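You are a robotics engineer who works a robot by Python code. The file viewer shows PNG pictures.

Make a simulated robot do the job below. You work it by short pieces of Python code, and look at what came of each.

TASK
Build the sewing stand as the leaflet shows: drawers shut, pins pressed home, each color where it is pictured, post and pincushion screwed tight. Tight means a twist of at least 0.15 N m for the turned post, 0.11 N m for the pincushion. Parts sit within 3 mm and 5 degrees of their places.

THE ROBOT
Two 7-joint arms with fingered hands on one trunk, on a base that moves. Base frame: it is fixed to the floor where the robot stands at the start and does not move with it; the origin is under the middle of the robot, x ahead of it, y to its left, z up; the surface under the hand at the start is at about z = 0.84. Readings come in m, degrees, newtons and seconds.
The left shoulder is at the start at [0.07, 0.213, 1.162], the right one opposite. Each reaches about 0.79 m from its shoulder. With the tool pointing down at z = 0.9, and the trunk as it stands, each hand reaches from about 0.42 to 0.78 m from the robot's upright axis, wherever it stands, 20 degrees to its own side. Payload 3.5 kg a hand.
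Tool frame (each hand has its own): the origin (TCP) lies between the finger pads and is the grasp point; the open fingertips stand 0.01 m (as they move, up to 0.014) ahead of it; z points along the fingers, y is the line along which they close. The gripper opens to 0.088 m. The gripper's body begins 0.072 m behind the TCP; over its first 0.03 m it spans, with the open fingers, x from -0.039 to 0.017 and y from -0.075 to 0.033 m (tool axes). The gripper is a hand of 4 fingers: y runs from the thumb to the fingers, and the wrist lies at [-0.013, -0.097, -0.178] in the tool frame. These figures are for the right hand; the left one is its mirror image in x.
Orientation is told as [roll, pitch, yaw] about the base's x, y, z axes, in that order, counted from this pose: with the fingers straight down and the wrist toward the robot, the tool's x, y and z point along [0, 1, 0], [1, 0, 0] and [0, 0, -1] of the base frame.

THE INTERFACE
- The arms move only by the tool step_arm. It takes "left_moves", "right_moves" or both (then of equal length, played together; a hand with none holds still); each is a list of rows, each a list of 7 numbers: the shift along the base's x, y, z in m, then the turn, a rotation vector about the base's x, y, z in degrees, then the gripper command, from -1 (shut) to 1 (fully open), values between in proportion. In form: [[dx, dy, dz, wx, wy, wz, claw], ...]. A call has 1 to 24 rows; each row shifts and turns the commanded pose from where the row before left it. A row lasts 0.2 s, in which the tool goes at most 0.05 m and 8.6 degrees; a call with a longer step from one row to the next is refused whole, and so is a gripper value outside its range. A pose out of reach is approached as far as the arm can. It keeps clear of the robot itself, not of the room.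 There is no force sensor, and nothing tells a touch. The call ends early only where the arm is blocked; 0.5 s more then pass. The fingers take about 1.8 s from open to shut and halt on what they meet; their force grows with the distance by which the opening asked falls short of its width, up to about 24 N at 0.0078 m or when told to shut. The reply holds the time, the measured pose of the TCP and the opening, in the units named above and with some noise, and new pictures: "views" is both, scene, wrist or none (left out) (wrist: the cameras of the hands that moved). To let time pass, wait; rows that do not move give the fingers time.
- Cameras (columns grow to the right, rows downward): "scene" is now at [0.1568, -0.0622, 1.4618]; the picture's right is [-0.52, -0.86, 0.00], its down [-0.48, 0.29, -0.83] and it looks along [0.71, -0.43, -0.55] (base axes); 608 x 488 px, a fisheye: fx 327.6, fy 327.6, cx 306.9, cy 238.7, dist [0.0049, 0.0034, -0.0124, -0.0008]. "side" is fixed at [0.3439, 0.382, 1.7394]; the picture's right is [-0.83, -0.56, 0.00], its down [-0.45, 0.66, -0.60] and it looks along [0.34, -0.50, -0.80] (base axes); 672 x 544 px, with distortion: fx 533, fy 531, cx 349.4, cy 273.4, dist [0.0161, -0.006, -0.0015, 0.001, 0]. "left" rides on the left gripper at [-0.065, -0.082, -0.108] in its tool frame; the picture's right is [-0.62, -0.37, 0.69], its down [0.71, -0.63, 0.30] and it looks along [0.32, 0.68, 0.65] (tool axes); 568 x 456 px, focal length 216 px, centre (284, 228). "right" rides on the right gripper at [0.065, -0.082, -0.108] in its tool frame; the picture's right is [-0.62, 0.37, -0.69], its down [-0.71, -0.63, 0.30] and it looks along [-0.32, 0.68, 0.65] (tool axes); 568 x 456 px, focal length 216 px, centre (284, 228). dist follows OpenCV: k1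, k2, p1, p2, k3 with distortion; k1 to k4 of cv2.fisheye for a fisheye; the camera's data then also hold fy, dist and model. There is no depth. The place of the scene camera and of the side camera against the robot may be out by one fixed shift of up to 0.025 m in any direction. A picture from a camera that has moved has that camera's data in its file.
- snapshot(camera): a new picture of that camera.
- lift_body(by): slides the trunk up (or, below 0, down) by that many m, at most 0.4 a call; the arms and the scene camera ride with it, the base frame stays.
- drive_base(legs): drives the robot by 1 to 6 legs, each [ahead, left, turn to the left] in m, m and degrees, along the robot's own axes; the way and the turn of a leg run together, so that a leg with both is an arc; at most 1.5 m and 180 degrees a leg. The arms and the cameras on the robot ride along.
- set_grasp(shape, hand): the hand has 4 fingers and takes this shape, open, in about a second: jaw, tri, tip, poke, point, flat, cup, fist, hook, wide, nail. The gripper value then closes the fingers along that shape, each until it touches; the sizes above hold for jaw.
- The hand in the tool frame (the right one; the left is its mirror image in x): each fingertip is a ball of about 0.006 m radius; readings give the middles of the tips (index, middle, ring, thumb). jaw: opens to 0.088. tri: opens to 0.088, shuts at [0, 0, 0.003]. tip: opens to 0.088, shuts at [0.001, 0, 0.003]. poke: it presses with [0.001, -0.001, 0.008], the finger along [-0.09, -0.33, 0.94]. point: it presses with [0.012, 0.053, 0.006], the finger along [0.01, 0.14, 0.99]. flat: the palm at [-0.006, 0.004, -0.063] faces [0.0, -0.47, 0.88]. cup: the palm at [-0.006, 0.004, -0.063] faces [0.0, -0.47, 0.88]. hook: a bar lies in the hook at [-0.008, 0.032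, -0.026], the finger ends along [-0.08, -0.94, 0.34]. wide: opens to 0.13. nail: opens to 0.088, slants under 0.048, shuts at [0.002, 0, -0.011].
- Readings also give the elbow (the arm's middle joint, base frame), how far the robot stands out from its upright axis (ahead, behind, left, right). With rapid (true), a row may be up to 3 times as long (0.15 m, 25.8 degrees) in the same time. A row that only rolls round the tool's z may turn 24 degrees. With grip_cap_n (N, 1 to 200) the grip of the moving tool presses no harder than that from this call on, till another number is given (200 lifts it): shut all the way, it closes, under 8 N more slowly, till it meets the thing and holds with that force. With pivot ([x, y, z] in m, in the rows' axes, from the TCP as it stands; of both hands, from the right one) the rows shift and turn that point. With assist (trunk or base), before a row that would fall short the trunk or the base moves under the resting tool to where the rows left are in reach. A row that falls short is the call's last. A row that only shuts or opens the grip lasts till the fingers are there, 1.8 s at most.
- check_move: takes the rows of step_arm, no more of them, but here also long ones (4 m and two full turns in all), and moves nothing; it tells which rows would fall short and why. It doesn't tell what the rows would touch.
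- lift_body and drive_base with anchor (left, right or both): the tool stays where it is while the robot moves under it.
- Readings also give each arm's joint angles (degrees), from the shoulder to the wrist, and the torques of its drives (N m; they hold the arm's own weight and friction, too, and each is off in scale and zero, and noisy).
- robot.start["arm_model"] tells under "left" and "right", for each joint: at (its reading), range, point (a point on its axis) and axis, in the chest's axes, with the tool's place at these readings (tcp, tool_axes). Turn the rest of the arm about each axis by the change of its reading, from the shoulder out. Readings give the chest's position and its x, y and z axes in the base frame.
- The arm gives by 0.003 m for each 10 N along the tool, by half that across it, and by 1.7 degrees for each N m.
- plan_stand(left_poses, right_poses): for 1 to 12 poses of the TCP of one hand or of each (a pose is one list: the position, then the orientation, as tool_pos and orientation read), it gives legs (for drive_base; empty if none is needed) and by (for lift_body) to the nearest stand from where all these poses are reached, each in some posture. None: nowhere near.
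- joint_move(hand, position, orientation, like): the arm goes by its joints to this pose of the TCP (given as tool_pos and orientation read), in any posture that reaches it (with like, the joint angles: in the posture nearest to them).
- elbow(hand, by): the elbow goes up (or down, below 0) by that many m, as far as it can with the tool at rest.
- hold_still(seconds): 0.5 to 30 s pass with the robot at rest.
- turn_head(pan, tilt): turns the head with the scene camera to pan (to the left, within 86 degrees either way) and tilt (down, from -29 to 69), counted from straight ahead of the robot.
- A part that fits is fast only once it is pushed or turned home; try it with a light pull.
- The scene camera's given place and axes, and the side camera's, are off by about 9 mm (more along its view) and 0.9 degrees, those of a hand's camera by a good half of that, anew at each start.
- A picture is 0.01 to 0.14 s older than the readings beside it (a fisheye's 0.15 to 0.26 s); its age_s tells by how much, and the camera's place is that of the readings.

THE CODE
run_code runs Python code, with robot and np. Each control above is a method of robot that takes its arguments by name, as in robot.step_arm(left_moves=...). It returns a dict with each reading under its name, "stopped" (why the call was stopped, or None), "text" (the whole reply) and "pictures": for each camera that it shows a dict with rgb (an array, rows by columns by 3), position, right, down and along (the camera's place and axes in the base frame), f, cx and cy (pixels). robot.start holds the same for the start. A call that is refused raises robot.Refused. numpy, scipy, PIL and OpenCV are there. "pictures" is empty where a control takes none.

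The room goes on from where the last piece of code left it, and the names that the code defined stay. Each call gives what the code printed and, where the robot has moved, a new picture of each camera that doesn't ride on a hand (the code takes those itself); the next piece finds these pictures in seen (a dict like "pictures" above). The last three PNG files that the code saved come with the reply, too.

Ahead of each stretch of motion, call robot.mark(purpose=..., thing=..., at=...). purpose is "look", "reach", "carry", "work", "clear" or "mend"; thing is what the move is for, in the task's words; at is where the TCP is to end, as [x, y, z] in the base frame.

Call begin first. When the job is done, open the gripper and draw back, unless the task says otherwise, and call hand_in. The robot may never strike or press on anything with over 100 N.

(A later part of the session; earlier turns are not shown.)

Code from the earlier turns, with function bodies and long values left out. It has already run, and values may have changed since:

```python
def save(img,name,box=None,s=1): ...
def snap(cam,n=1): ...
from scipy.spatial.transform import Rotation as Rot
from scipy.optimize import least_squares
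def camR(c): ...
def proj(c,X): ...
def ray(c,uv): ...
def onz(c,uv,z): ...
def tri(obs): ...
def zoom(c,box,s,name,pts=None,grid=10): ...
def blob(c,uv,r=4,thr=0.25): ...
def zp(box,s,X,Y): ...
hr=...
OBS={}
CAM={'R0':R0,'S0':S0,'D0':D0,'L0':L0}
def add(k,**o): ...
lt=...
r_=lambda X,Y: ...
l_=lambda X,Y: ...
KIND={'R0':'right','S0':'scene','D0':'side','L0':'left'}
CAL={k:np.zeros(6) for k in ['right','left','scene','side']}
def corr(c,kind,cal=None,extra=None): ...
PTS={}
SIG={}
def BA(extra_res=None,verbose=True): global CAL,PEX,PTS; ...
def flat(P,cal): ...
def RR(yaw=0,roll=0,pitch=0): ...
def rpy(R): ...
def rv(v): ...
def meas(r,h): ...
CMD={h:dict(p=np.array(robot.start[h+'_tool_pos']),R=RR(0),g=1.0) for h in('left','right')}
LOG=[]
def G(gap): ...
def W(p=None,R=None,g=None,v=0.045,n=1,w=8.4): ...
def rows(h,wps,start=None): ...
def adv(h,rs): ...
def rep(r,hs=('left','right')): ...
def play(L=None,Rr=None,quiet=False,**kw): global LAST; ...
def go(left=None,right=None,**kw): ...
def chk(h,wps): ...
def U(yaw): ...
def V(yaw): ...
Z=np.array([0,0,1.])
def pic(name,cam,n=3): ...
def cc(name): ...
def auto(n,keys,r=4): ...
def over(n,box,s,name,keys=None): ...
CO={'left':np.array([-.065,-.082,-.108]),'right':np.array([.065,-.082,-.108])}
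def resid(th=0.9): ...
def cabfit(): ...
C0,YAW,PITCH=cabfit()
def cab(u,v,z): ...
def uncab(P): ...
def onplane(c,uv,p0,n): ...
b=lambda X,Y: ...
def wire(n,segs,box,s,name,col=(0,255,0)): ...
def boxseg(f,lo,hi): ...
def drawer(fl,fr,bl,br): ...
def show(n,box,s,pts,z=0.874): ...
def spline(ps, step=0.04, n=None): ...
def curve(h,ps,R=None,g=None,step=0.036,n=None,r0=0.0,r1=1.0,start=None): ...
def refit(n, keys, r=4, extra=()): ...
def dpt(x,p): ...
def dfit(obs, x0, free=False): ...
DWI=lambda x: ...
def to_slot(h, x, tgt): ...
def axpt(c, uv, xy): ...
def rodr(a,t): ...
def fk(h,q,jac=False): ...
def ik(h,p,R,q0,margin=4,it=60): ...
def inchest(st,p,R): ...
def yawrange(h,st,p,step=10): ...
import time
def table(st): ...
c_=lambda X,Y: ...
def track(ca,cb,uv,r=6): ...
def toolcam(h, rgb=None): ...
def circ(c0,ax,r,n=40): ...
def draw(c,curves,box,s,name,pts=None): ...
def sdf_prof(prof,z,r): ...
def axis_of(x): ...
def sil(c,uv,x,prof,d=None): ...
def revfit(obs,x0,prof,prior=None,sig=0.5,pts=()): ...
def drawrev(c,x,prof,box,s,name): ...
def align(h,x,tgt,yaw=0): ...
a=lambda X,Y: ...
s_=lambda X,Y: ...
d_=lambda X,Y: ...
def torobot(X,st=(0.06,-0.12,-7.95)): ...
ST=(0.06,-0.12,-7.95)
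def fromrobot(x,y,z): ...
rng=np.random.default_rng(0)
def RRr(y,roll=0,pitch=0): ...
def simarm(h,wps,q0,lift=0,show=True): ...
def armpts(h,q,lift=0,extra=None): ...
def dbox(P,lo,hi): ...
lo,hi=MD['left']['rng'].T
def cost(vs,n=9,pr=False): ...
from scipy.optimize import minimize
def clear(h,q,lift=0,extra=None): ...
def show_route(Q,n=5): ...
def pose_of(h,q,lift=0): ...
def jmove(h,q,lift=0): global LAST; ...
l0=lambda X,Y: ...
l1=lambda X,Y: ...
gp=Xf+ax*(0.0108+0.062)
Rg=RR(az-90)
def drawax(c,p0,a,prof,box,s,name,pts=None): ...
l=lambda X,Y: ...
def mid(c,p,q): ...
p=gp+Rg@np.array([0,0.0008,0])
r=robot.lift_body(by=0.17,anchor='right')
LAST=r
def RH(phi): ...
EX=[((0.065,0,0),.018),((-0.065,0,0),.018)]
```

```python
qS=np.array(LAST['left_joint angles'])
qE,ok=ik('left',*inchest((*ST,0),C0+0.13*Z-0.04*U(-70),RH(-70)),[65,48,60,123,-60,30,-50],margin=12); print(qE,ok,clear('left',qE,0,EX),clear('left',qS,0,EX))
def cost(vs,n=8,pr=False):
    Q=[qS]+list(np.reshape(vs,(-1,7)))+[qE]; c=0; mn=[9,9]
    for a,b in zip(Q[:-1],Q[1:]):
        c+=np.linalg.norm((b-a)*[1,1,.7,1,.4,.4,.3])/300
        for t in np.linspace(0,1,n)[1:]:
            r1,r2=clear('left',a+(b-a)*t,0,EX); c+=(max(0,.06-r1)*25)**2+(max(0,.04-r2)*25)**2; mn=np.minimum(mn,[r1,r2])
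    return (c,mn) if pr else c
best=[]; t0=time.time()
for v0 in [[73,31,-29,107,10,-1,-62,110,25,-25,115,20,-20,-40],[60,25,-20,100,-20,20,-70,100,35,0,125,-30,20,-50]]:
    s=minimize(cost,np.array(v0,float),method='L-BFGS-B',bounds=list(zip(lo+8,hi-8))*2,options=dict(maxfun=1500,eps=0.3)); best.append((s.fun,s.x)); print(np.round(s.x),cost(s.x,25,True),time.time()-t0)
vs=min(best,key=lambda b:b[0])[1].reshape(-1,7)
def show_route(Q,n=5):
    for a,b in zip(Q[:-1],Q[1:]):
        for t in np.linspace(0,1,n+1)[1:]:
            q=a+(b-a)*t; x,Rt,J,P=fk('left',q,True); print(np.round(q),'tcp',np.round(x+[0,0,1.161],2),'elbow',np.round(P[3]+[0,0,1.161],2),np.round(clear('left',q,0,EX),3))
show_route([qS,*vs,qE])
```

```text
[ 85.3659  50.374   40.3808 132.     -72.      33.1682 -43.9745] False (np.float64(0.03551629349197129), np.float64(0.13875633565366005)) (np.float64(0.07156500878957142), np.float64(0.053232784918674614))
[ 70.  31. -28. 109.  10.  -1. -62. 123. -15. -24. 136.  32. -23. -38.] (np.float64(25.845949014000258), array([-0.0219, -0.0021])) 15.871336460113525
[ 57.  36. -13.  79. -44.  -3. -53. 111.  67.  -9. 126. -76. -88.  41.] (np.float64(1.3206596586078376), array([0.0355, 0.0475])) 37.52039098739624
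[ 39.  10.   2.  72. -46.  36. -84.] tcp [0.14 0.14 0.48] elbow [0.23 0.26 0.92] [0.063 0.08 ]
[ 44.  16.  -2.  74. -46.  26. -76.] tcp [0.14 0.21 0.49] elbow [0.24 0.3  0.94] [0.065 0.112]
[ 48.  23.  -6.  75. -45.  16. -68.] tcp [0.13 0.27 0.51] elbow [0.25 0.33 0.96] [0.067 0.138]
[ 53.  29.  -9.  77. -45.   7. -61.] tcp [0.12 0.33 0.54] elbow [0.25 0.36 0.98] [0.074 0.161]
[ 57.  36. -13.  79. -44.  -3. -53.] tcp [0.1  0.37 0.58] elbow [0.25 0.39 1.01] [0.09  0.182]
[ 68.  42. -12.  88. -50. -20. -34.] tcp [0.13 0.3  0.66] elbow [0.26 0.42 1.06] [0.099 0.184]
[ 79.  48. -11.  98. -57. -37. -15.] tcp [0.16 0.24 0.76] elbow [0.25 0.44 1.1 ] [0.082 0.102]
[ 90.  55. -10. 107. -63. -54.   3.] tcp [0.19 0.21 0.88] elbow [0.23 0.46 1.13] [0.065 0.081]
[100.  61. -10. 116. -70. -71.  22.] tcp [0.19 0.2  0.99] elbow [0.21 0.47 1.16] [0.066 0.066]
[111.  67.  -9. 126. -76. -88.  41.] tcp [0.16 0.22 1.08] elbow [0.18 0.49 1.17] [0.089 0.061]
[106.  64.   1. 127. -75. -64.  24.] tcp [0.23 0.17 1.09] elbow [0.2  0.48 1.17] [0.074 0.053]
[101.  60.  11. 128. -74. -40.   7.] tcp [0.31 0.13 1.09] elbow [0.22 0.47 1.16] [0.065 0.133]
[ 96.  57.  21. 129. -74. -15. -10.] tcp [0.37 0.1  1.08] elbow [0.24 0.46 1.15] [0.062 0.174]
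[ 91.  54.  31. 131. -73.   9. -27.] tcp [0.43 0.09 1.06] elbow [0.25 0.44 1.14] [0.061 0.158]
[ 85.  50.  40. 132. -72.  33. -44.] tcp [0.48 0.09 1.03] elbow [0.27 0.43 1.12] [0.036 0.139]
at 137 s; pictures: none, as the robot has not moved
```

```python
robot.mark(purpose='carry',thing='turned post',at=list(C0+0.075*Z))
V1,V2=np.round(vs)
r=jmove('left',V1); pic('L38','left',1)
if np.abs(np.array(r['left_joint angles'])-V1).max()<6 and r['left_finger_gap']>0.0185:
    r=jmove('left',V2); pic('L39','left',1)
    save(np.hstack([CAM['L38']['rgb'][150:350,200:420],CAM['L39']['rgb'][150:350,200:420]]),'a.png',s=3.5)
print(r['left_fingertips'])
```

```text
left t 139.1 pos [0.2051 0.2348 0.5735] rpy [-29.2, 35.6, -42.3] err mm [-0.4 -0.1 -1.9] deg [-0.1  0.1  0.1] gap 0.0205 q [56.9, 36.0, -13.4, 78.7, -44.6, -3.0, -52.9] tau [5.87, 4.86, -1.72, 2.4, -0.37, -0.29, -0.14]
  asked [ 57.  36. -13.  79. -44.  -3. -53.] elbow [0.2491 0.3885 1.0104]
left t 141.9 pos [0.2578 0.0764 1.0839] rpy [-139.4, 12.7, -88.6] err mm [ 1.4 -0.5 -0.4] deg [-0.1  0.2 -0.2] gap 0.0206 q [114.3, 70.5, -9.1, 126.3, -70.5, -89.5, 40.1] tau [4.97, -3.66, 3.28, 3.67, -0.83, -0.27, -0.14]
  asked [111.  67.  -9. 126. -76. -88.  41.] elbow [0.1675 0.4875 1.1734]
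[[-0.0044, 0.0162, 0.0039], [0.0095, 0.0159, 0.0026], [0.0236, 0.0138, 0.001], [0.0, -0.0165, 0.0022]]
at 142 s; pictures: scene, side, a.png
```

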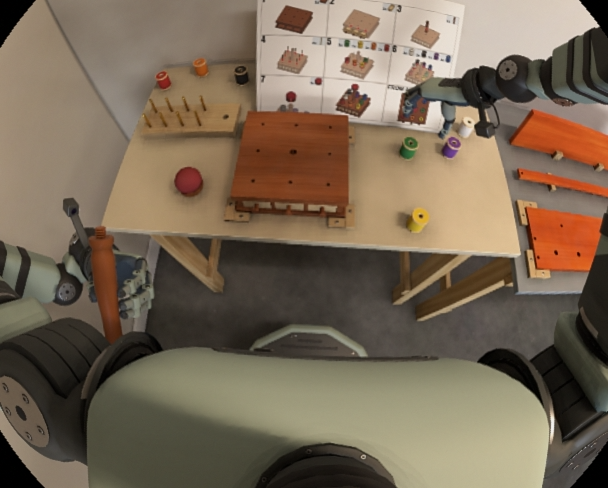

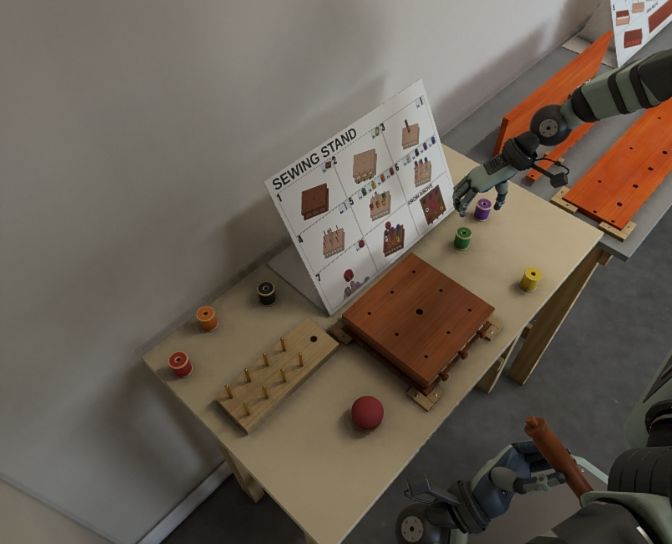

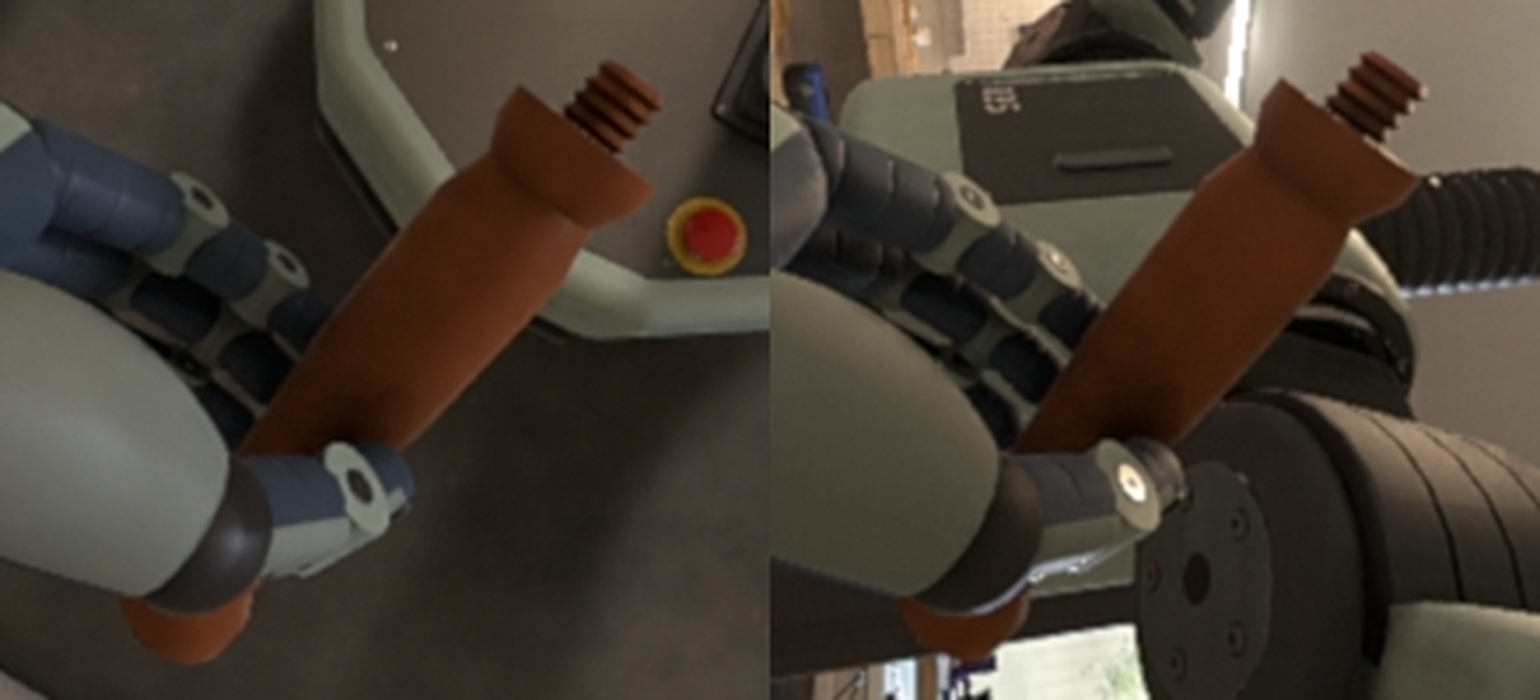

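```python
def camat(h,p,R,rgb=None):
    c=toolcam(h,rgb); o=dict(c); o['position']=p+R@c['position']
    for k in('right','down','along'): o[k]=R@c[k]
    return o
PROF=[(-.0105,.0052),(0,.0052),(0,.0138),(.008,.0138),(.016,.010),(.04,.0112),(.06,.0128),(.08,.0128),(.104,.0123),(.114,.0097),(.1195,.0125),(.1245,.013),(.1245,.0052),(.1350,.0052)]
PH=-72; vc=camat('left',np.zeros(3),RH(PH),CAM['L39']['rgb'])
l=lambda X,Y: zp((200,150),3.5,X-770,Y)
ob=[(vc,l(*p)) for p in [(1281,77),(1420,178),(1257,142),(1347,222),(1200,185),(1320,268),(1105,315),(1235,385),(1030,425),(1185,438),(1368,50),(1427,88),(903,615),(965,660),(1030,610)]]
xh=revfit(ob,[0,0,-0.062,0,0],PROF,prior=[.01,.01,.005,.2,.2]); print('axis at TCP',RH(PH).T@(xh[:3]+0.062*axis_of(xh)))
drawrev(vc,xh,PROF,(200,150,420,350),5,'a.png')
def place(xh,R0_,tgt):
    a=axis_of(xh); k=np.cross(a,Z); dR=Rot.from_rotvec(k/(np.linalg.norm(k)+1e-12)*np.arcsin(np.linalg.norm(k))).as_matrix(); return np.array(tgt)-dR@xh[:3],dR@R0_
pE,RE=place(xh,RH(PH),C0+0.045*Z); print(pE,RE[:,2])
qE,ok=ik('left',*inchest((*ST,0),pE,RE),[70,50,55,123,-60,30,-45],margin=8); print(np.round(qE),ok)
show_route([np.array(LAST['left_joint angles']),qE],8)
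```

```text
pos [-0.0015 -0.0064 -0.0594] tilt deg [2.1526 4.447 ] sd [0.7 0.  0.7] [0.9 0.5] res [ 0.5  1.2  0.2 -0.9  1.2 -1.9 -0.5  0.8 -0.9  0.  -0.2  0.7 -0.1 -1.2 -0.1]
axis at TCP [-0.0023  0.0003  0.0018]
[ 0.5503 -0.1322  1.0089] [ 0.3102 -0.9487 -0.062 ]
[ 73.  49.  58. 128. -61.  36. -50.] True
[109.  68.  -1. 127. -69. -74.  29.] tcp [0.21 0.19 1.08] elbow [0.18 0.49 1.17] [0.077 0.048]
[104.  65.   8. 127. -68. -58.  18.] tcp [0.25 0.16 1.08] elbow [0.2  0.48 1.16] [0.066 0.07 ]
[ 99.  62.  16. 127. -67. -43.   6.] tcp [0.3  0.12 1.08] elbow [0.21 0.47 1.16] [0.057 0.125]
[ 94.  60.  24. 127. -66. -27.  -5.] tcp [0.34 0.1  1.07] elbow [0.23 0.46 1.15] [0.052 0.161]
[ 88.  57.  33. 128. -65. -11. -16.] tcp [0.39 0.08 1.06] elbow [0.24 0.45 1.13] [0.049 0.169]
[ 83.  54.  41. 128. -64.   4. -27.] tcp [0.43 0.06 1.05] elbow [0.25 0.44 1.12] [0.048 0.157]
[ 78.  52.  49. 128. -63.  20. -39.] tcp [0.46 0.06 1.03] elbow [0.26 0.43 1.1 ] [0.037 0.143]
[ 73.  49.  58. 128. -61.  36. -50.] tcp [0.48 0.06 1.01] elbow [0.26 0.42 1.08] [0.016 0.131]
at 142 s; pictures: a.png
```

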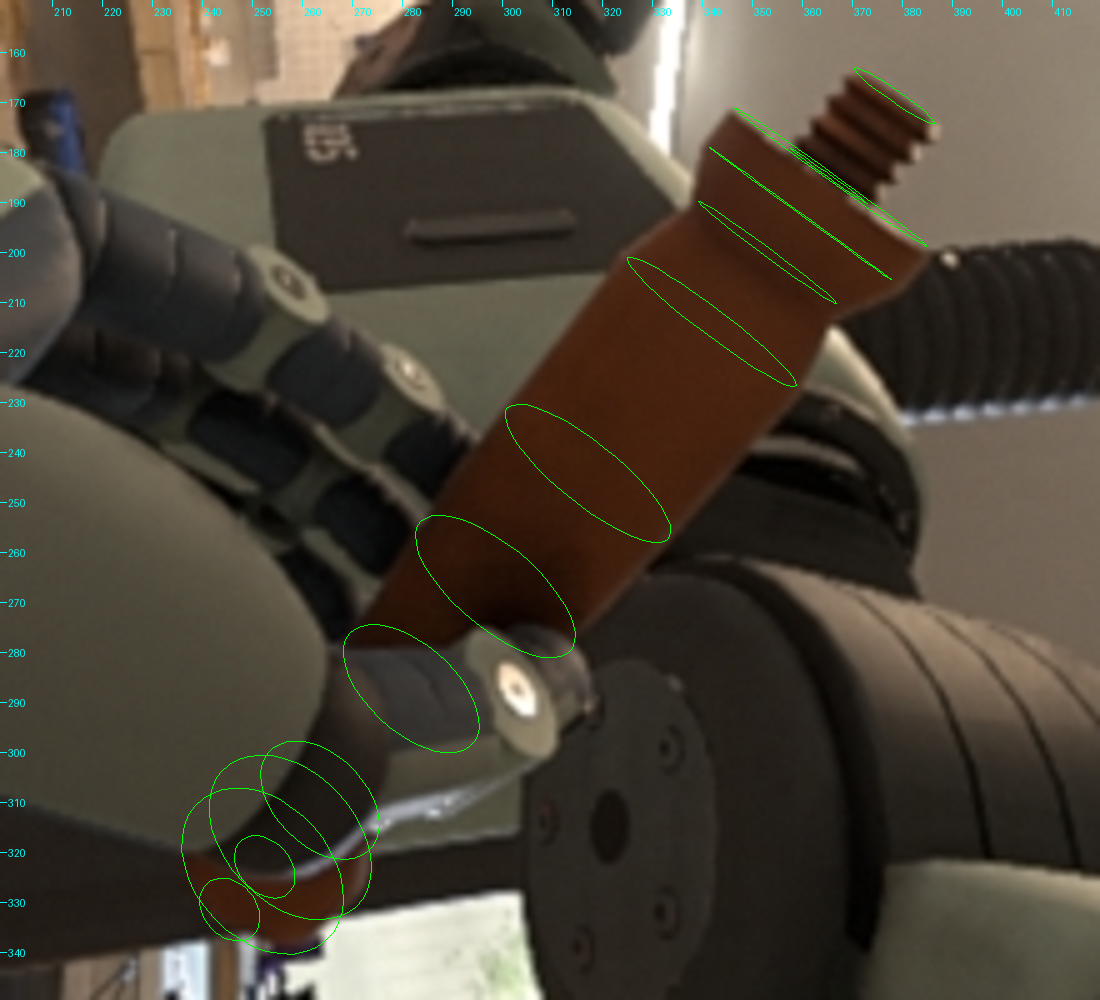

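```python
r=jmove('left',qE); print(r['left_fingertips'])
pic('L40','left',2); pic('S40','scene',3); pic('R40','right',3); pic('D40','side',2)
refit('R40',['BL','BM','BR','MR','FR','C'],5); refit('S40',['BL','BR','MR','FM','FR'],3)
over('L40',(150,150,420,456),3.5,'a.png',list(hr)); zoom(CAM['R40'],(150,0,300,100),7,'b.png'); zoom(CAM['S40'],(220,70,370,220),7,'c.png')
```

```text
left t 145.9 pos [ 0.5503 -0.1326  1.0079] rpy [-86.4, -3.4, 18.2] err mm [ 0.1  0.  -1. ] deg [0.  0.  0.3] gap 0.0192 q [75.1, 48.7, 54.7, 129.2, -64.1, 36.0, -50.6] tau [9.9, 1.64, 6.23, 3.89, -0.98, -0.72, -0.11]
  asked [ 72.8  49.1  57.8 128.2 -61.4  35.6 -49.9] elbow [0.2712 0.4175 1.0897]
[[-0.005, 0.0148, 0.003], [0.0103, 0.0149, 0.0035], [0.0232, 0.0124, -0.0005], [0.0, -0.0165, 0.0022]]
R40 pre [[-0.1, 1.3], [-1.3, 0.3], [-1.8, -0.2], [-2.2, -0.5], [-2.4, -0.7], [-1.4, 0.1]] ex [-1.5209 -0.33   -0.3562] [-0.1254 -0.1154  0.1079]
S40 pre [[0.7, 6.3], [-1.0, 1.2], [-0.9, 1.3], [-1.6, 1.7], [-1.5, 1.6]] ex [-0.4678  0.2656  0.1179] [-0.2388 -0.1325 -0.0165]
at 146 s; pictures: scene, side, a.png, b.png, c.png
```

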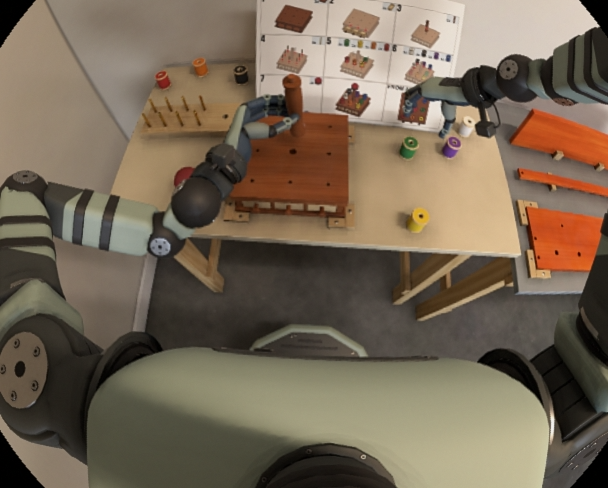

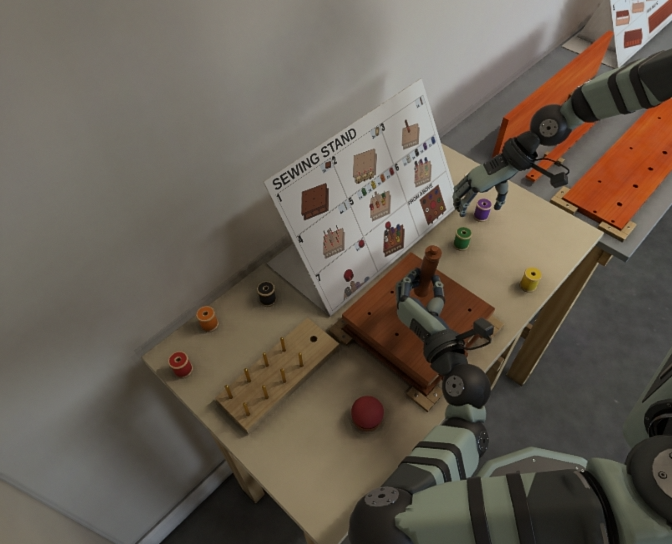

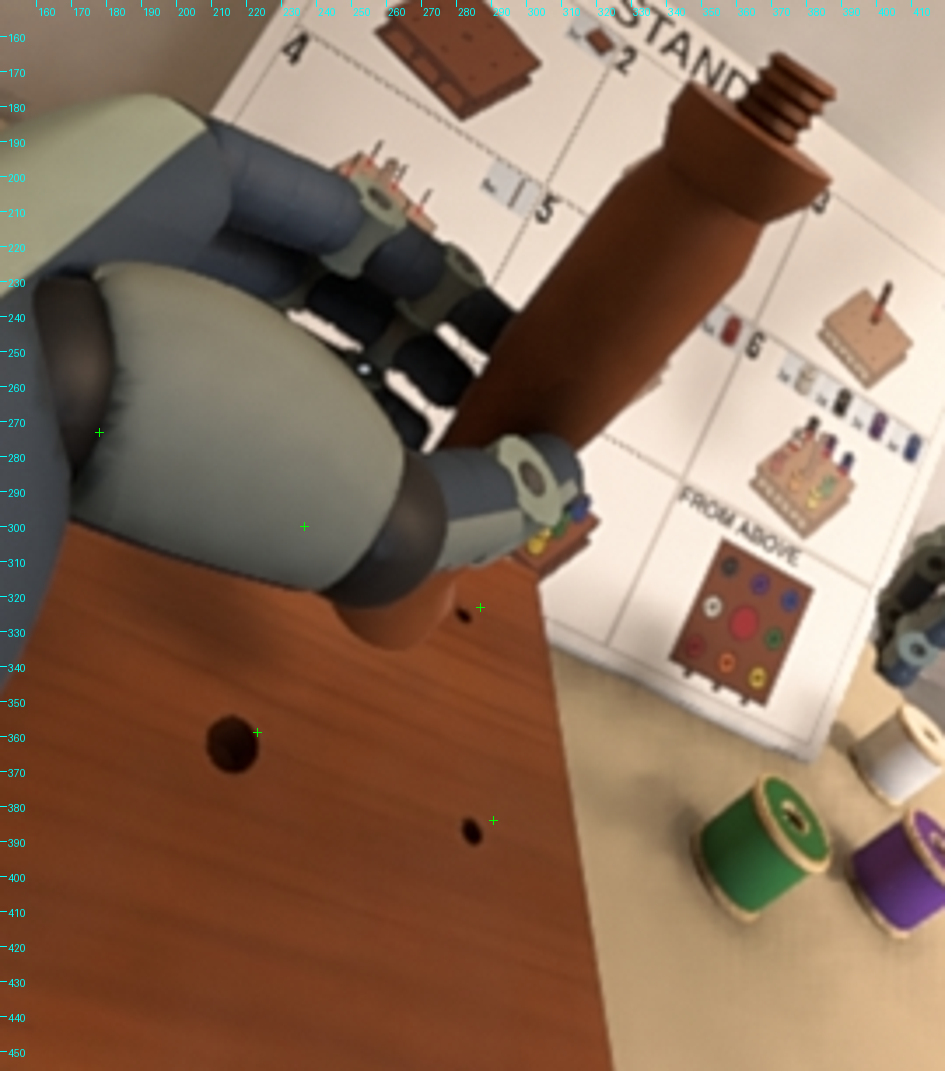

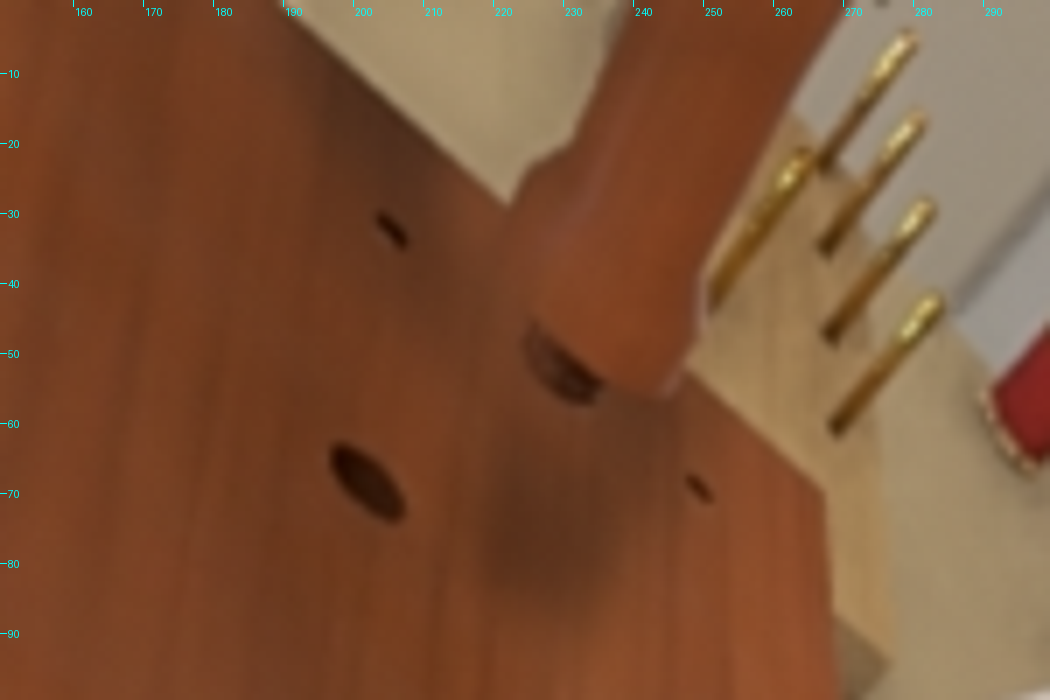

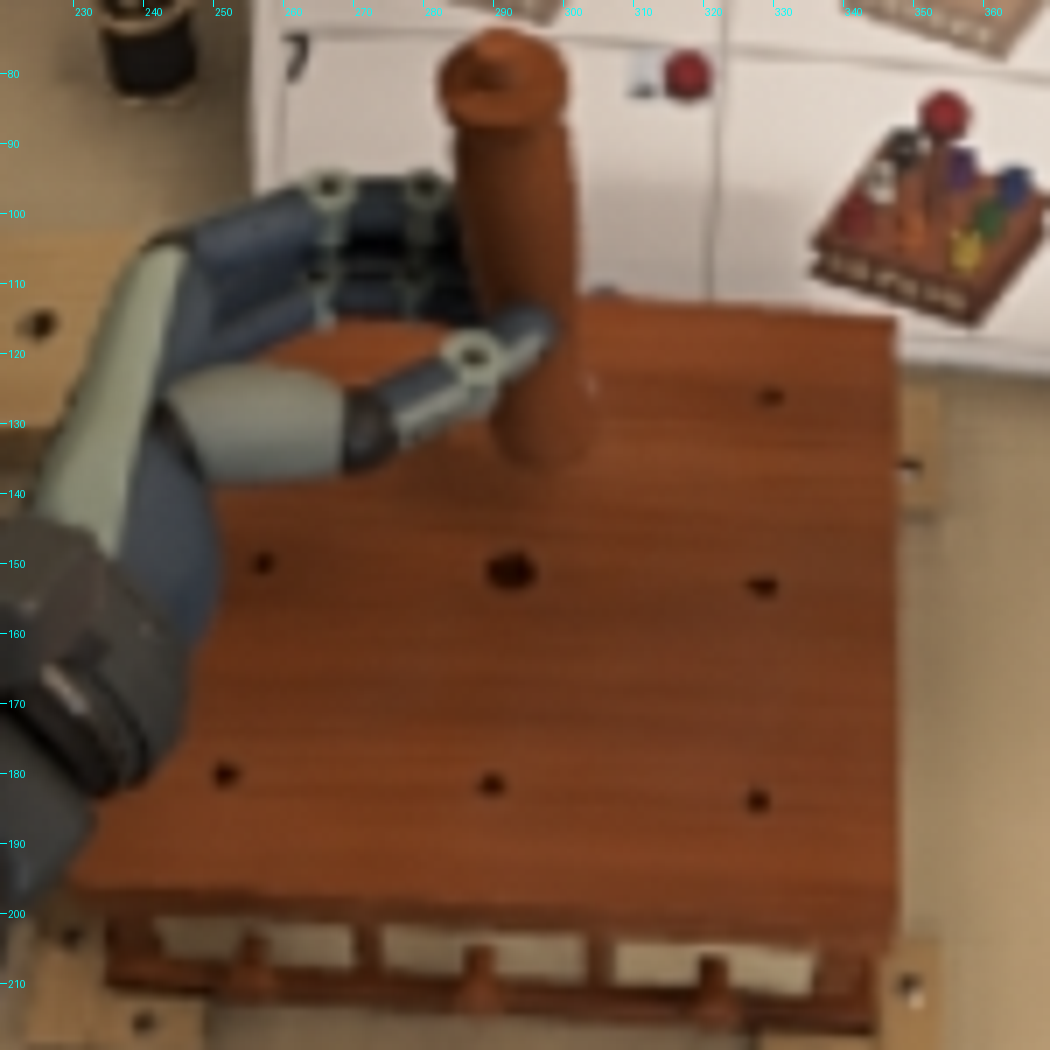

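```python
from scipy.sparse import lil_matrix
def setobs(k,n,uv): OBS[k]=[o for o in OBS.get(k,[]) if o[0]!=n]+[(n,np.array(uv,float))]
l=lambda X,Y: zp((150,150),3.5,X,Y)
setobs('C','L40',blob(CAM['L40'],l(232,744),11)); setobs('MR','L40',blob(CAM['L40'],l(472,831),6)); setobs('BR','L40',blob(CAM['L40'],l(464,615),4))
setobs('green','L40',l(795,819)); setobs('white','L40',l(935,735))
OBS['BL']=[o for o in OBS['BL'] if o[0]!='S40']
for n,ks,rr in [('L26',['BL','BM','FL'],5),('L28',['BL','BM','FL','ML','C'],5),('R28',['BL','BM','BR','MR','FR','C','ML'],5),('R40',['BL','BM','BR','MR','FR','C','ML'],6),('R22',['BL','BM','BR','MR','FR','C'],6),('S22',list(hr),3),('S29',list(hr),3),('S40',['C','ML','MR','FL','FM','FR','BR'],3),('L22',['BL'],8),('D22',['BL','BM','BR','ML','C','FL','FM'],3)]: auto(n,ks,rr)
l2=lambda X,Y: zp((200,60),3,X,Y)
for k,xy in [('black',(616,346)),('orange',(398,319)),('red',(265,406))]: setobs(k,'L22',l2(*xy))
setobs('green','R22',zp((100,30),3.5,485,891))
for n,c_,uv in [('R17','FR',(403.8,391.7)),('R6','FM',(402.5,376.8)),('L11','FL',(167.6,388.3))]: setobs(c_,n,uv)
for n,k,uv in [('L13','FL',zp((110,190),4.5,403,712)),('L13','ML',zp((110,190),4.5,211,927)),('R8','FM',zp((200,190),4.5,760,665)),('R8','C',zp((200,190),4.5,942,885))]: setobs(k,n,blob(CAM[n],uv,13 if k=='C' else 7))
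STAND={n:(1 if int(''.join(ch for ch in n if ch.isdigit()))>=22 and KIND[n]!='side' else 0) for n in CAM}
def BA2(verbose=True,sp=0.0007,sr=0.0015):
    global CAL,PTS,PEX,ODO
    keys=[k for k in OBS if len(OBS[k])>=2]; cams=[a for a in CAM if any(aa==a for k in keys for aa,b in OBS[k])]; kinds=['right','left','scene','side']
    X0=[PTS[k] if k in PTS else tri([(cc(a),b) for a,b in OBS[k]])[0] for k in keys]
    x0=np.concatenate([CAL[k] for k in kinds]+[CAL['shift'],np.zeros(3+6*len(cams)),np.ravel(X0)]); nc=30; npt=nc+6*len(cams)
    idx={a:[(i,b,SIG.get(k,0.4)) for i,k in enumerate(keys) for aa,b in OBS[k] if aa==a] for a in cams}
    I={a:[i for i,b,s in idx[a]] for a in cams}; B={a:np.array([b for i,b,s in idx[a]]) for a in cams}; S={a:np.array([s for i,b,s in idx[a]])[:,None] for a in cams}
    grps=[(list(hr)+['cabBL','cabBR','cabFR'],.0002),(['black','orange','red','green','purple','white','yellow','blue'],.0004),(['tabFL','tabFR'],.0005),(['d1BL','d1BR','d1FL','d1FR','d2BL','d2BR','d2FL','d2FR','d3nearL','d3nearR'],.0005),(['u'+k for k in lt]+['rackFL','rackFR'],.0005),(['t'+k for k in lt],.0005)]
    grps=[([keys.index(k) for k in g],s) for g,s in grps]
    def un(x):
        cal={k:x[6*i:6*i+6] for i,k in enumerate(kinds)}; cal['shift']=x[24:27]; return cal,x[27:30],x[nc:npt].reshape(-1,6),x[npt:].reshape(-1,3)
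    def exo(a,e,od): return e+(np.r_[camR(CAM[a]).T@od,0,0,0] if STAND.get(a,1) else 0)
    def res(x):
        cal,od,ex,X=un(x); out=[((proj(corr(CAM[a],KIND[a],cal,exo(a,ex[j],od)),X[I[a]])-B[a])/S[a]).ravel() for j,a in enumerate(cams)]
        for j,a in enumerate(cams): out.append(ex[j]/(np.array([sp]*3+[sr]*3)*(0.05 if KIND[a]=='side' else 1)))
        for k in kinds: out.append(cal[k]/((0.55 if k in('left','right') else 1)*np.array([.004,.004,.007,.009,.009,.009])))
        out.append(cal['shift']/.012); out.append(od/np.array([.002,.002,.0003]))
        for g,s in grps: out.append((X[g[1:],2]-X[g[0],2])/s)
        return np.concatenate(out)
    m=len(res(x0)); Sp=lil_matrix((m,len(x0)),dtype=int); k=0
    for j,a in enumerate(cams):
        for i in I[a]:
            Sp[k:k+2,:nc]=1; Sp[k:k+2,nc+6*j:nc+6*j+6]=1; Sp[k:k+2,npt+3*i:npt+3*i+3]=1; k+=2
    for j in range(6*len(cams)): Sp[k,nc+j]=1; k+=1
    for j in range(30): Sp[k,j]=1; k+=1
    for g,s in grps:
        for i in g[1:]: Sp[k,npt+3*i+2]=1; Sp[k,npt+3*g[0]+2]=1; k+=1
    from scipy.optimize._numdiff import approx_derivative,group_columns
    gc=group_columns(Sp.tocsr())
    s=least_squares(res,x0,jac=lambda x:approx_derivative(res,x,method='2-point',abs_step=1e-7,sparsity=(Sp.tocsr(),gc)).toarray(),loss='soft_l1',f_scale=2,x_scale=0.002,max_nfev=25)
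    CAL,ODO,ex,X=un(s.x); PTS=dict(zip(keys,X)); PEX.update({a:exo(a,ex[j],ODO) for j,a in enumerate(cams)})
    sd=np.sqrt(np.diag(np.linalg.inv(s.jac.T@s.jac)))
    for i,(k,v) in enumerate(CAL.items()): print(k,v[:3]*1000,np.degrees(v[3:]),'sd',np.round(sd[6*i:6*i+3]*1000,1))
    print('odo',ODO*1000,'cost',s.cost,m,'C',PTS['C'],np.round(sd[npt+3*keys.index('C'):][:3]*1000,1))
    if verbose:
        for j,a in enumerate(cams): print(a,np.round(ex[j][:3]*1000,1),np.round(np.degrees(ex[j][3:]),2),end=' | ')
t0=time.time(); BA2(); print(time.time()-t0); resid(1.0); C0,YAW,PITCH=cabfit()
for h in CO: print(h,toolcam(h)['position'])
print(PTS['tabFL'],PTS['green'],PTS['tb3'],PTS['ub3'])
```

```text
L26 BL [0.1 0. ]; L26 BM [-0.  -0.2]; L26 FL [-0.  0.]; 
L28 BL [-0.  0.]; L28 BM [ 0.  -0.1]; L28 FL [-0.1  0.1]; L28 ML [-0.  -0.1]; L28 C [ 0.4 -0. ]; 
R28 BL [-0.1 -0.3]; R28 BM [-0.1 -0.4]; R28 BR [0.1 0.1]; R28 MR [0.2 0.1]; R28 FR [-0.   0.3]; R28 C [-0.1 -0.1]; R28 ML [-0.4 -0.7]; 
R40 BL [-2.7 -2.2]; R40 BM [-0.  -0.2]; R40 BR [0.2 0.3]; R40 MR [0.4 0.3]; R40 FR [0.1 0.1]; R40 C [-0.1 -0.2]; R40 ML [ 0.1 -0.5]; 
R22 BL [ 0.6 -0.7]; R22 BM [ 1.  -0.4]; R22 BR [1.5 0.2]; R22 MR [1.6 0.4]; R22 FR [1.6 0.8]; R22 C [ 0.9 -0.1]; 
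S22 BL [ 0.8 -0.3]; S22 BM [ 1.  -0.6]; S22 BR [ 1.  -0.9]; S22 ML [ 1.3 -0.6]; S22 C [ 1.1 -0.7]; S22 MR [ 1.5 -0.7]; S22 FL [ 1.5 -0.7]; S22 FM [ 1.2 -0.7]; S22 FR [ 1.6 -0.8]; 
S29 BL [0.1 0.4]; S29 BM [-0.2  0.2]; S29 BR [-0.2 -0. ]; S29 ML [-0.1  0.1]; S29 C [-0.1 -0. ]; S29 MR [-0.   0.1]; S29 FL [ 0.3 -0.3]; S29 FM [ 0.3 -0.2]; S29 FR [ 0.1 -0.4]; 
S40 C [0.  0.1]; S40 ML [0.2 0.4]; S40 MR [-0.1  0.2]; S40 FL [0.1 0.2]; S40 FM [ 0.6 -0.1]; S40 FR [ 0.5 -0.1]; S40 BR [-0.   0.3]; 
L22 BL [-0.2 -1.4]; 
D22 BL [ 0.  -0.1]; D22 BM [-0.2 -0.1]; D22 BR [-0.5 -0.4]; D22 ML [-0.1 -0.1]; D22 C [-0.2 -0.4]; D22 FL [ 0.1 -0.3]; D22 FM [-0.1 -0.4]; 
right [-4.3938 -0.5306  2.5546] [-0.06   -0.0731 -0.3708] sd [0.7 0.7 0.7]
left [-1.2545  3.058   9.8812] [-0.3511  0.2126 -0.0121] sd [0.6 0.6 0.6]
scene [-1.4166  4.0486  5.0874] [0.2643 0.9505 1.4761] sd [2.5 2.3 2.2]
side [-2.1952 -3.2693  1.6101] [ 0.0289  0.0558 -0.3509] sd [2.5 2.8 3.1]
shift [10.7385  4.0677 -7.8538] [] sd [1.8 2.6 3. ]
odo [-1.0968  0.5232 -0.0978] cost 112.74755683959754 876 C [ 0.5504 -0.1339  0.9001] [0.5 0.5 0.7]
R0 [ 0.   0.6 -0.1] [ 0.03  0.01 -0.1 ] | S0 [0.1 0.1 0. ] [-0.02  0.04 -0.01] | D0 [-0. -0.  0.] [ 0. -0. -0.] | L0 [ 0.   0.  -0.4] [ 0.    0.04 -0.02] | L1 [-0.4  0.8  0.5] [-0.08 -0.03  0.01] | R1 [ 1.  -0.9  0.2] [ 0.13  0.05 -0.  ] | L2 [-0.7 -0.5 -0.2] [0.03 0.01 0.02] | R2 [-0.2 -0.4 -0.1] [ 0.01 -0.02 -0.03] | D1 [-0. -0.  0.] [ 0. -0. -0.] | S1b [ 0.1 -0.   0.1] [ 0.01  0.   -0.02] | R6 [-0.4 -0.2  0.3] [ 0.02 -0.02  0.01] | R8 [ 0.7  0.  -0.3] [-0.    0.03 -0.02] | L11 [ 1.  -0.2  0.6] [ 0.03  0.05 -0.02] | L13 [-0.4  0.3 -0.5] [-0.03 -0.03  0.  ] | R17 [-0.7  0.7 -0.1] [-0.03 -0.02  0.04] | L22 [ 0.2  0.5 -0.1] [-0.05  0.03  0.01] | R22 [-0.4  0.   0.2] [-0.04 -0.02  0.02] | S22 [-0.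  -0.   0.1] [-0.    0.01  0.02] | D22 [ 0.  0. -0.] [-0.  0.  0.] | L26 [-0.3  0.   0. ] [ 0.   -0.02  0.01] | L28 [ 0.5 -0.2  0.1] [ 0.01  0.03 -0.  ] | R28 [ 0.4 -0.   0.1] [-0.03  0.02  0.04] | S29 [-0.1 -0.1 -0.2] [ 0.03 -0.02  0.02] | L40 [ 0.1 -0.3  0.3] [ 0.06 -0.05 -0.01] | S40 [-0.1  0.1  0. ] [-0.01 -0.01  0.01] | R40 [-0.7  0.1 -0.1] [-0.07 -0.03  0.01] | 5.106230735778809
BL [ 0.6253 -0.0782  0.9002] R0:[-0.2 -0.1] S0:[-0.1  0.3] D0:[ 0.1 -0. ] L0:[ 0.1 -0. ] L1:[0.4 0.1] R1:[-0.2 -0.2] D1:[0.1 0. ] S1b:[-0.2  0.4] L26:[-0.1  0. ] L28:[0.1 0.1] R28:[-0.1 -0.1] R40:[2.4 1.8] R22:[0.1 0.1] S22:[ 0.3 -0.1] S29:[-0.2 -0.2] L22:[-0.   0.1] D22:[0.  0.2]
cab [ 0.5506 -0.1339 -8.3872  0.0658] 0.0001400261616535392 0.9001535609258426
left [-0.0588 -0.0767 -0.1015]
right [ 0.0673 -0.0815 -0.1034]
[0.4616 0.2818 0.8393] [ 0.5767 -0.3727  0.8815] [0.7219 0.0567 0.9064] [0.7237 0.0561 0.8622]
at 146 s; pictures: none, as the robot has not moved
```

```python
bL=(150,150,420,350); bR=(150,0,290,110); bS=(220,70,340,160)
oL=[(692,82),(831,182),(775,53),(835,95),(666,152),(762,222),(625,178),(742,277),(520,312),(665,375),(442,445),(580,448),(335,605),(390,650),(453,595)]
oR=[(628,0),(575,135),(528,165),(510,203),(842,10),(770,150),(705,268),(705,320),(668,398),(585,404)]
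oS=[(438,85),(569,80),(458,170),(576,170),(580,270),(492,425),(545,468),(598,420)]
obs=[(cc('L40'),zp(bL,3.5,*p)) for p in oL]+[(cc('R40'),zp(bR,7,*p)) for p in oR]+[(cc('S40'),zp(bS,7,*p)) for p in oS]
xp=revfit(obs,np.array([0.552,-0.135,0.947,0,0]),PROF)
drawrev(cc('L40'),xp,PROF,bL,3.5,'a.png'); drawrev(cc('R40'),xp,PROF,bR,7,'b.png'); drawrev(cc('S40'),xp,PROF,(200,60,360,200),6,'c.png')
print(PEX.keys())
```

```text
pos [ 0.5596 -0.1451  0.9489] tilt deg [-5.3987  3.7316] sd [0.2 0.3 0.3] [0.3 0.2] res [-0.4 -0.1  0.4 -0.1 -0.9 -1.   0.5  0.7 -0.2  1.8 -2.9 -2.1 -0.5 -0.  -0.3 -0.3 -0.1  0.2 -0.  -0.8  0.1 -0.1  0.3  0.3 -0.4  0.1  0.  -0.3  0.
 -1.   0.1 -0.2 -1.1]
dict_keys(['R0', 'S0', 'D0', 'L0', 'L1', 'R1', 'L2', 'R2', 'D1', 'S1', 'S1b', 'S5', 'S6', 'S11', 'S17', 'R26', 'S26', 'L26', 'R27', 'S27', 'L27', 'R28', 'S28', 'L28', 'S29', 'R40', 'S40', 'R6', 'R8', 'L11', 'L13', 'R17', 'L22', 'R22', 'S22', 'D22', 'L40'])
at 146 s; pictures: a.png, b.png, c.png
```

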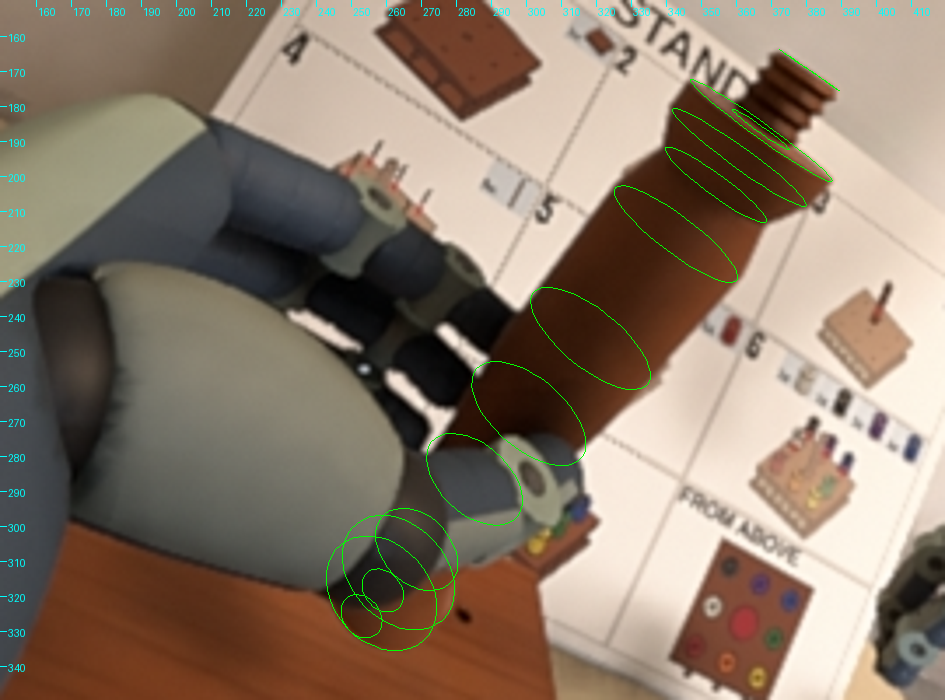

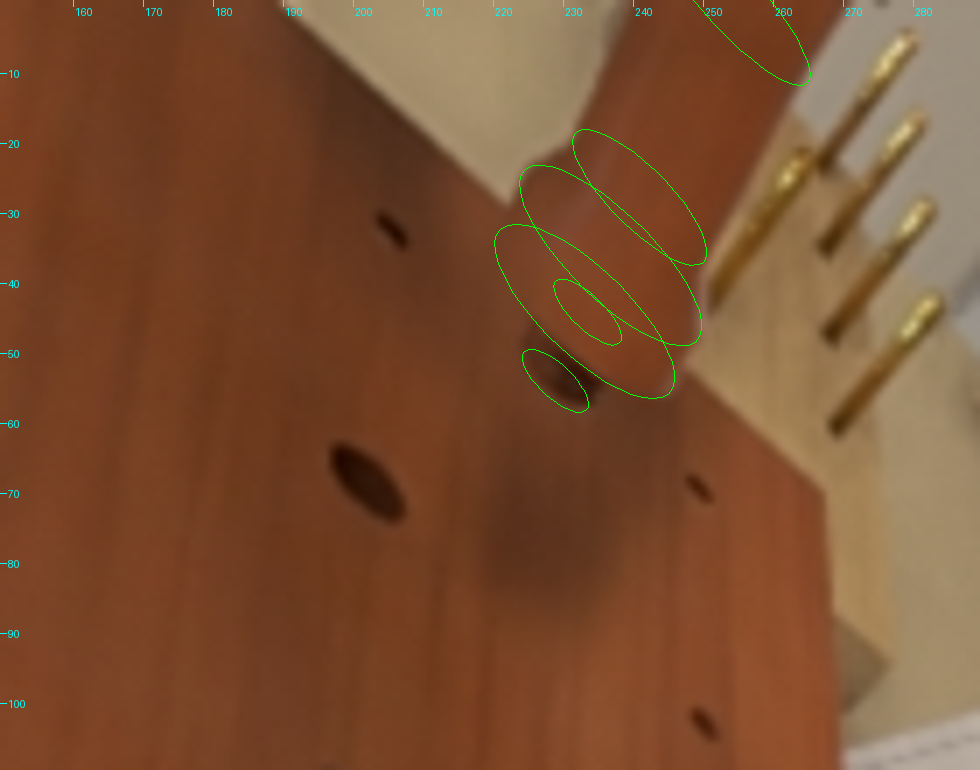

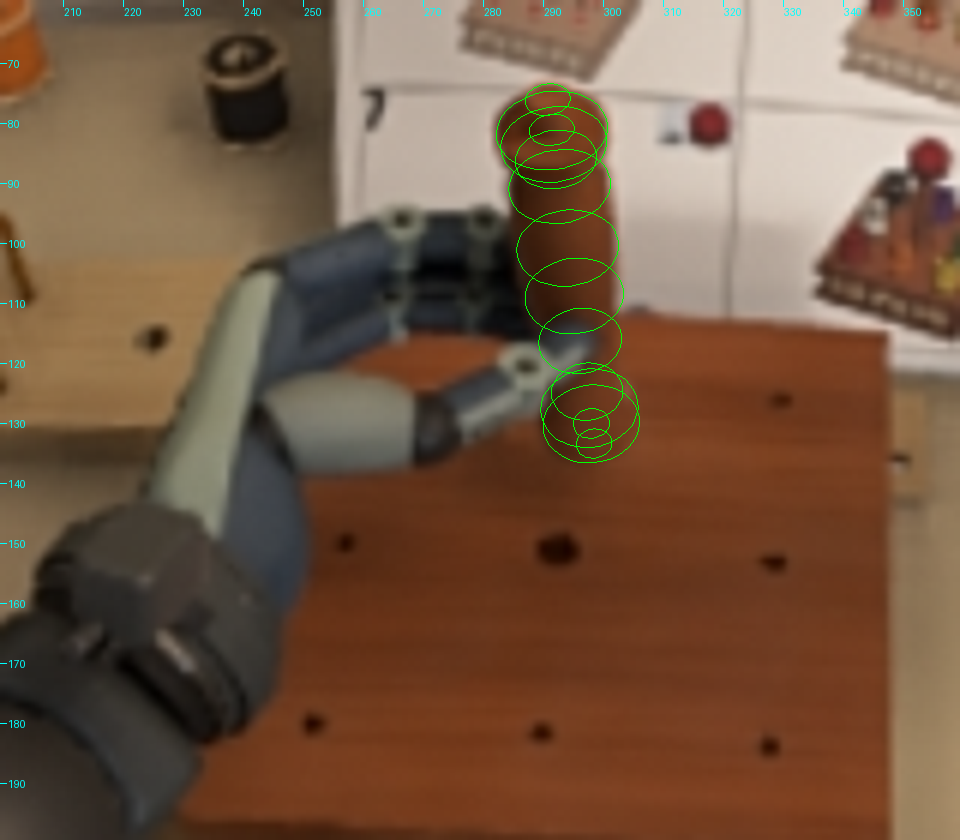

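```python
obs2=[o for i,o in enumerate(obs) if i not in(9,10,11)]
xp=revfit(obs2,xp,PROF)
C0=PTS['C'].copy() if False else C0
print(C0, PTS['C'])
tg=np.array([0.5505,-0.1339,0.9002+0.0105+0.004])
p,R=align('left',xp,tg,yaw=8)
print(p,rpy(R))
chk('left',[W(p,R)])
```

```text
pos [ 0.5597 -0.145   0.9488] tilt deg [-5.4113  3.6946] sd [0.2 0.3 0.3] [0.3 0.3] res [-0.4 -0.1  0.3 -0.  -1.  -0.9  0.4  0.8 -0.4 -0.5 -0.  -0.2 -0.3 -0.1  0.1 -0.  -0.8  0.1 -0.1  0.3  0.3 -0.4  0.1  0.  -0.4  0.1 -0.9  0.  -0.2
 -1. ]
[ 0.5506 -0.1339  0.9002] [ 0.5504 -0.1339  0.9001]
[ 0.5456 -0.126   0.9761] [-81.29     0.5986  25.7648]
every row is in reach
left fingertips at the last pose, as now bent (base frame): [[0.561, -0.123, 0.98], [0.56, -0.121, 0.966], [0.555, -0.118, 0.953], [0.532, -0.135, 0.976]]
at 146 s; pictures: scene, side
```

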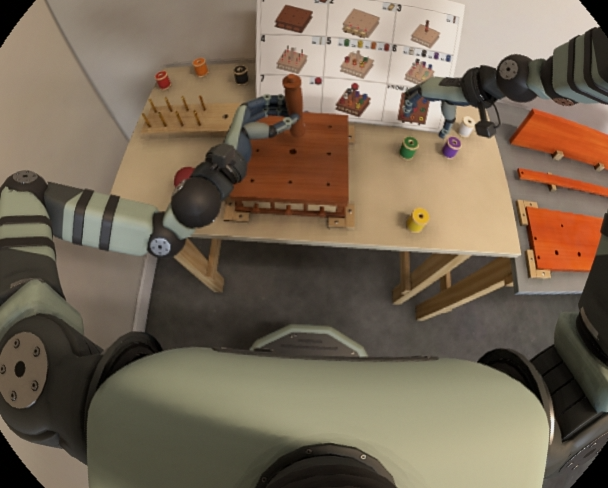

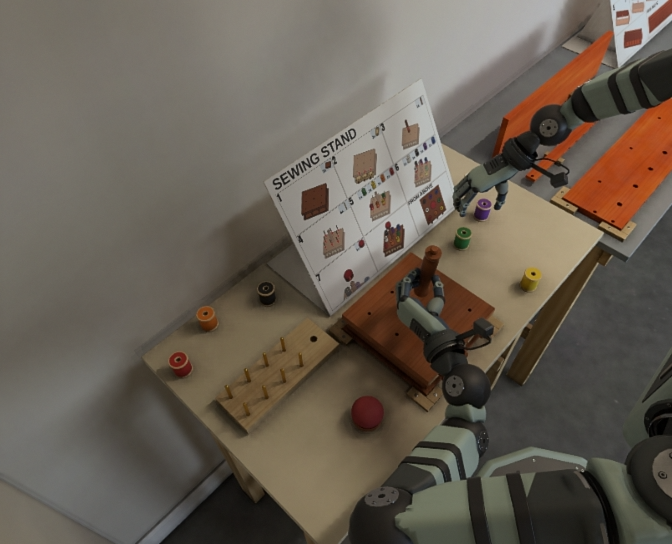

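```python
robot.mark(purpose='carry',thing='turned post',at=[float(x) for x in p])
go(left=[W(p,R,n=4)])
pic('R41','right',2); pic('S41','scene',2); pic('L41','left',2)
print(LAST['left_fingertips'])
refit('R41',['ML','BM','BL','BR','MR','FL','FM','FR'][:0]+['ML','BM','MR','BR'])
refit('S41',['MR','BR','FM','FR','FL'])
x=np.r_[tg,0,0]
drawrev(cc('L41'),x,PROF,bL,3.5,'a.png'); drawrev(cc('R41'),x,PROF,(150,0,290,110),7,'b.png'); drawrev(cc('S41'),x,PROF,(240,70,350,190),8,'c.png')
```

```text
left t 147.2 pos [ 0.5463 -0.1262  0.9732] rpy [-81.2, 0.6, 25.8] err mm [ 0.7 -0.2 -2.9] deg [0.1 0.  0. ] gap 0.0195 q [64.9, 44.4, 60.2, 130.2, -74.1, 45.4, -64.2] tau [8.71, 1.57, 6.27, 3.94, -0.76, -0.7, -0.04]
[[-0.005, 0.0148, 0.003], [0.0094, 0.0154, 0.0029], [0.0232, 0.0124, -0.0005], [-0.0005, -0.0175, 0.0016]]
R41 pre [[0.8, 0.3], [-1.6, -0.2], [-2.0, -0.5], [-1.7, -0.2]] ex [-1.657  -0.4182  0.0691] [-0.0444 -0.0676  0.0265]
S41 pre [[0.1, 0.6], [-0.0, 0.3], [-0.5, 0.9], [-0.6, 0.8], [5.8, -5.8]] ex [-0.0863  0.1985  0.0885] [-0.0671 -0.0222  0.0584]
at 147 s; pictures: scene, side, a.png, b.png, c.png
```

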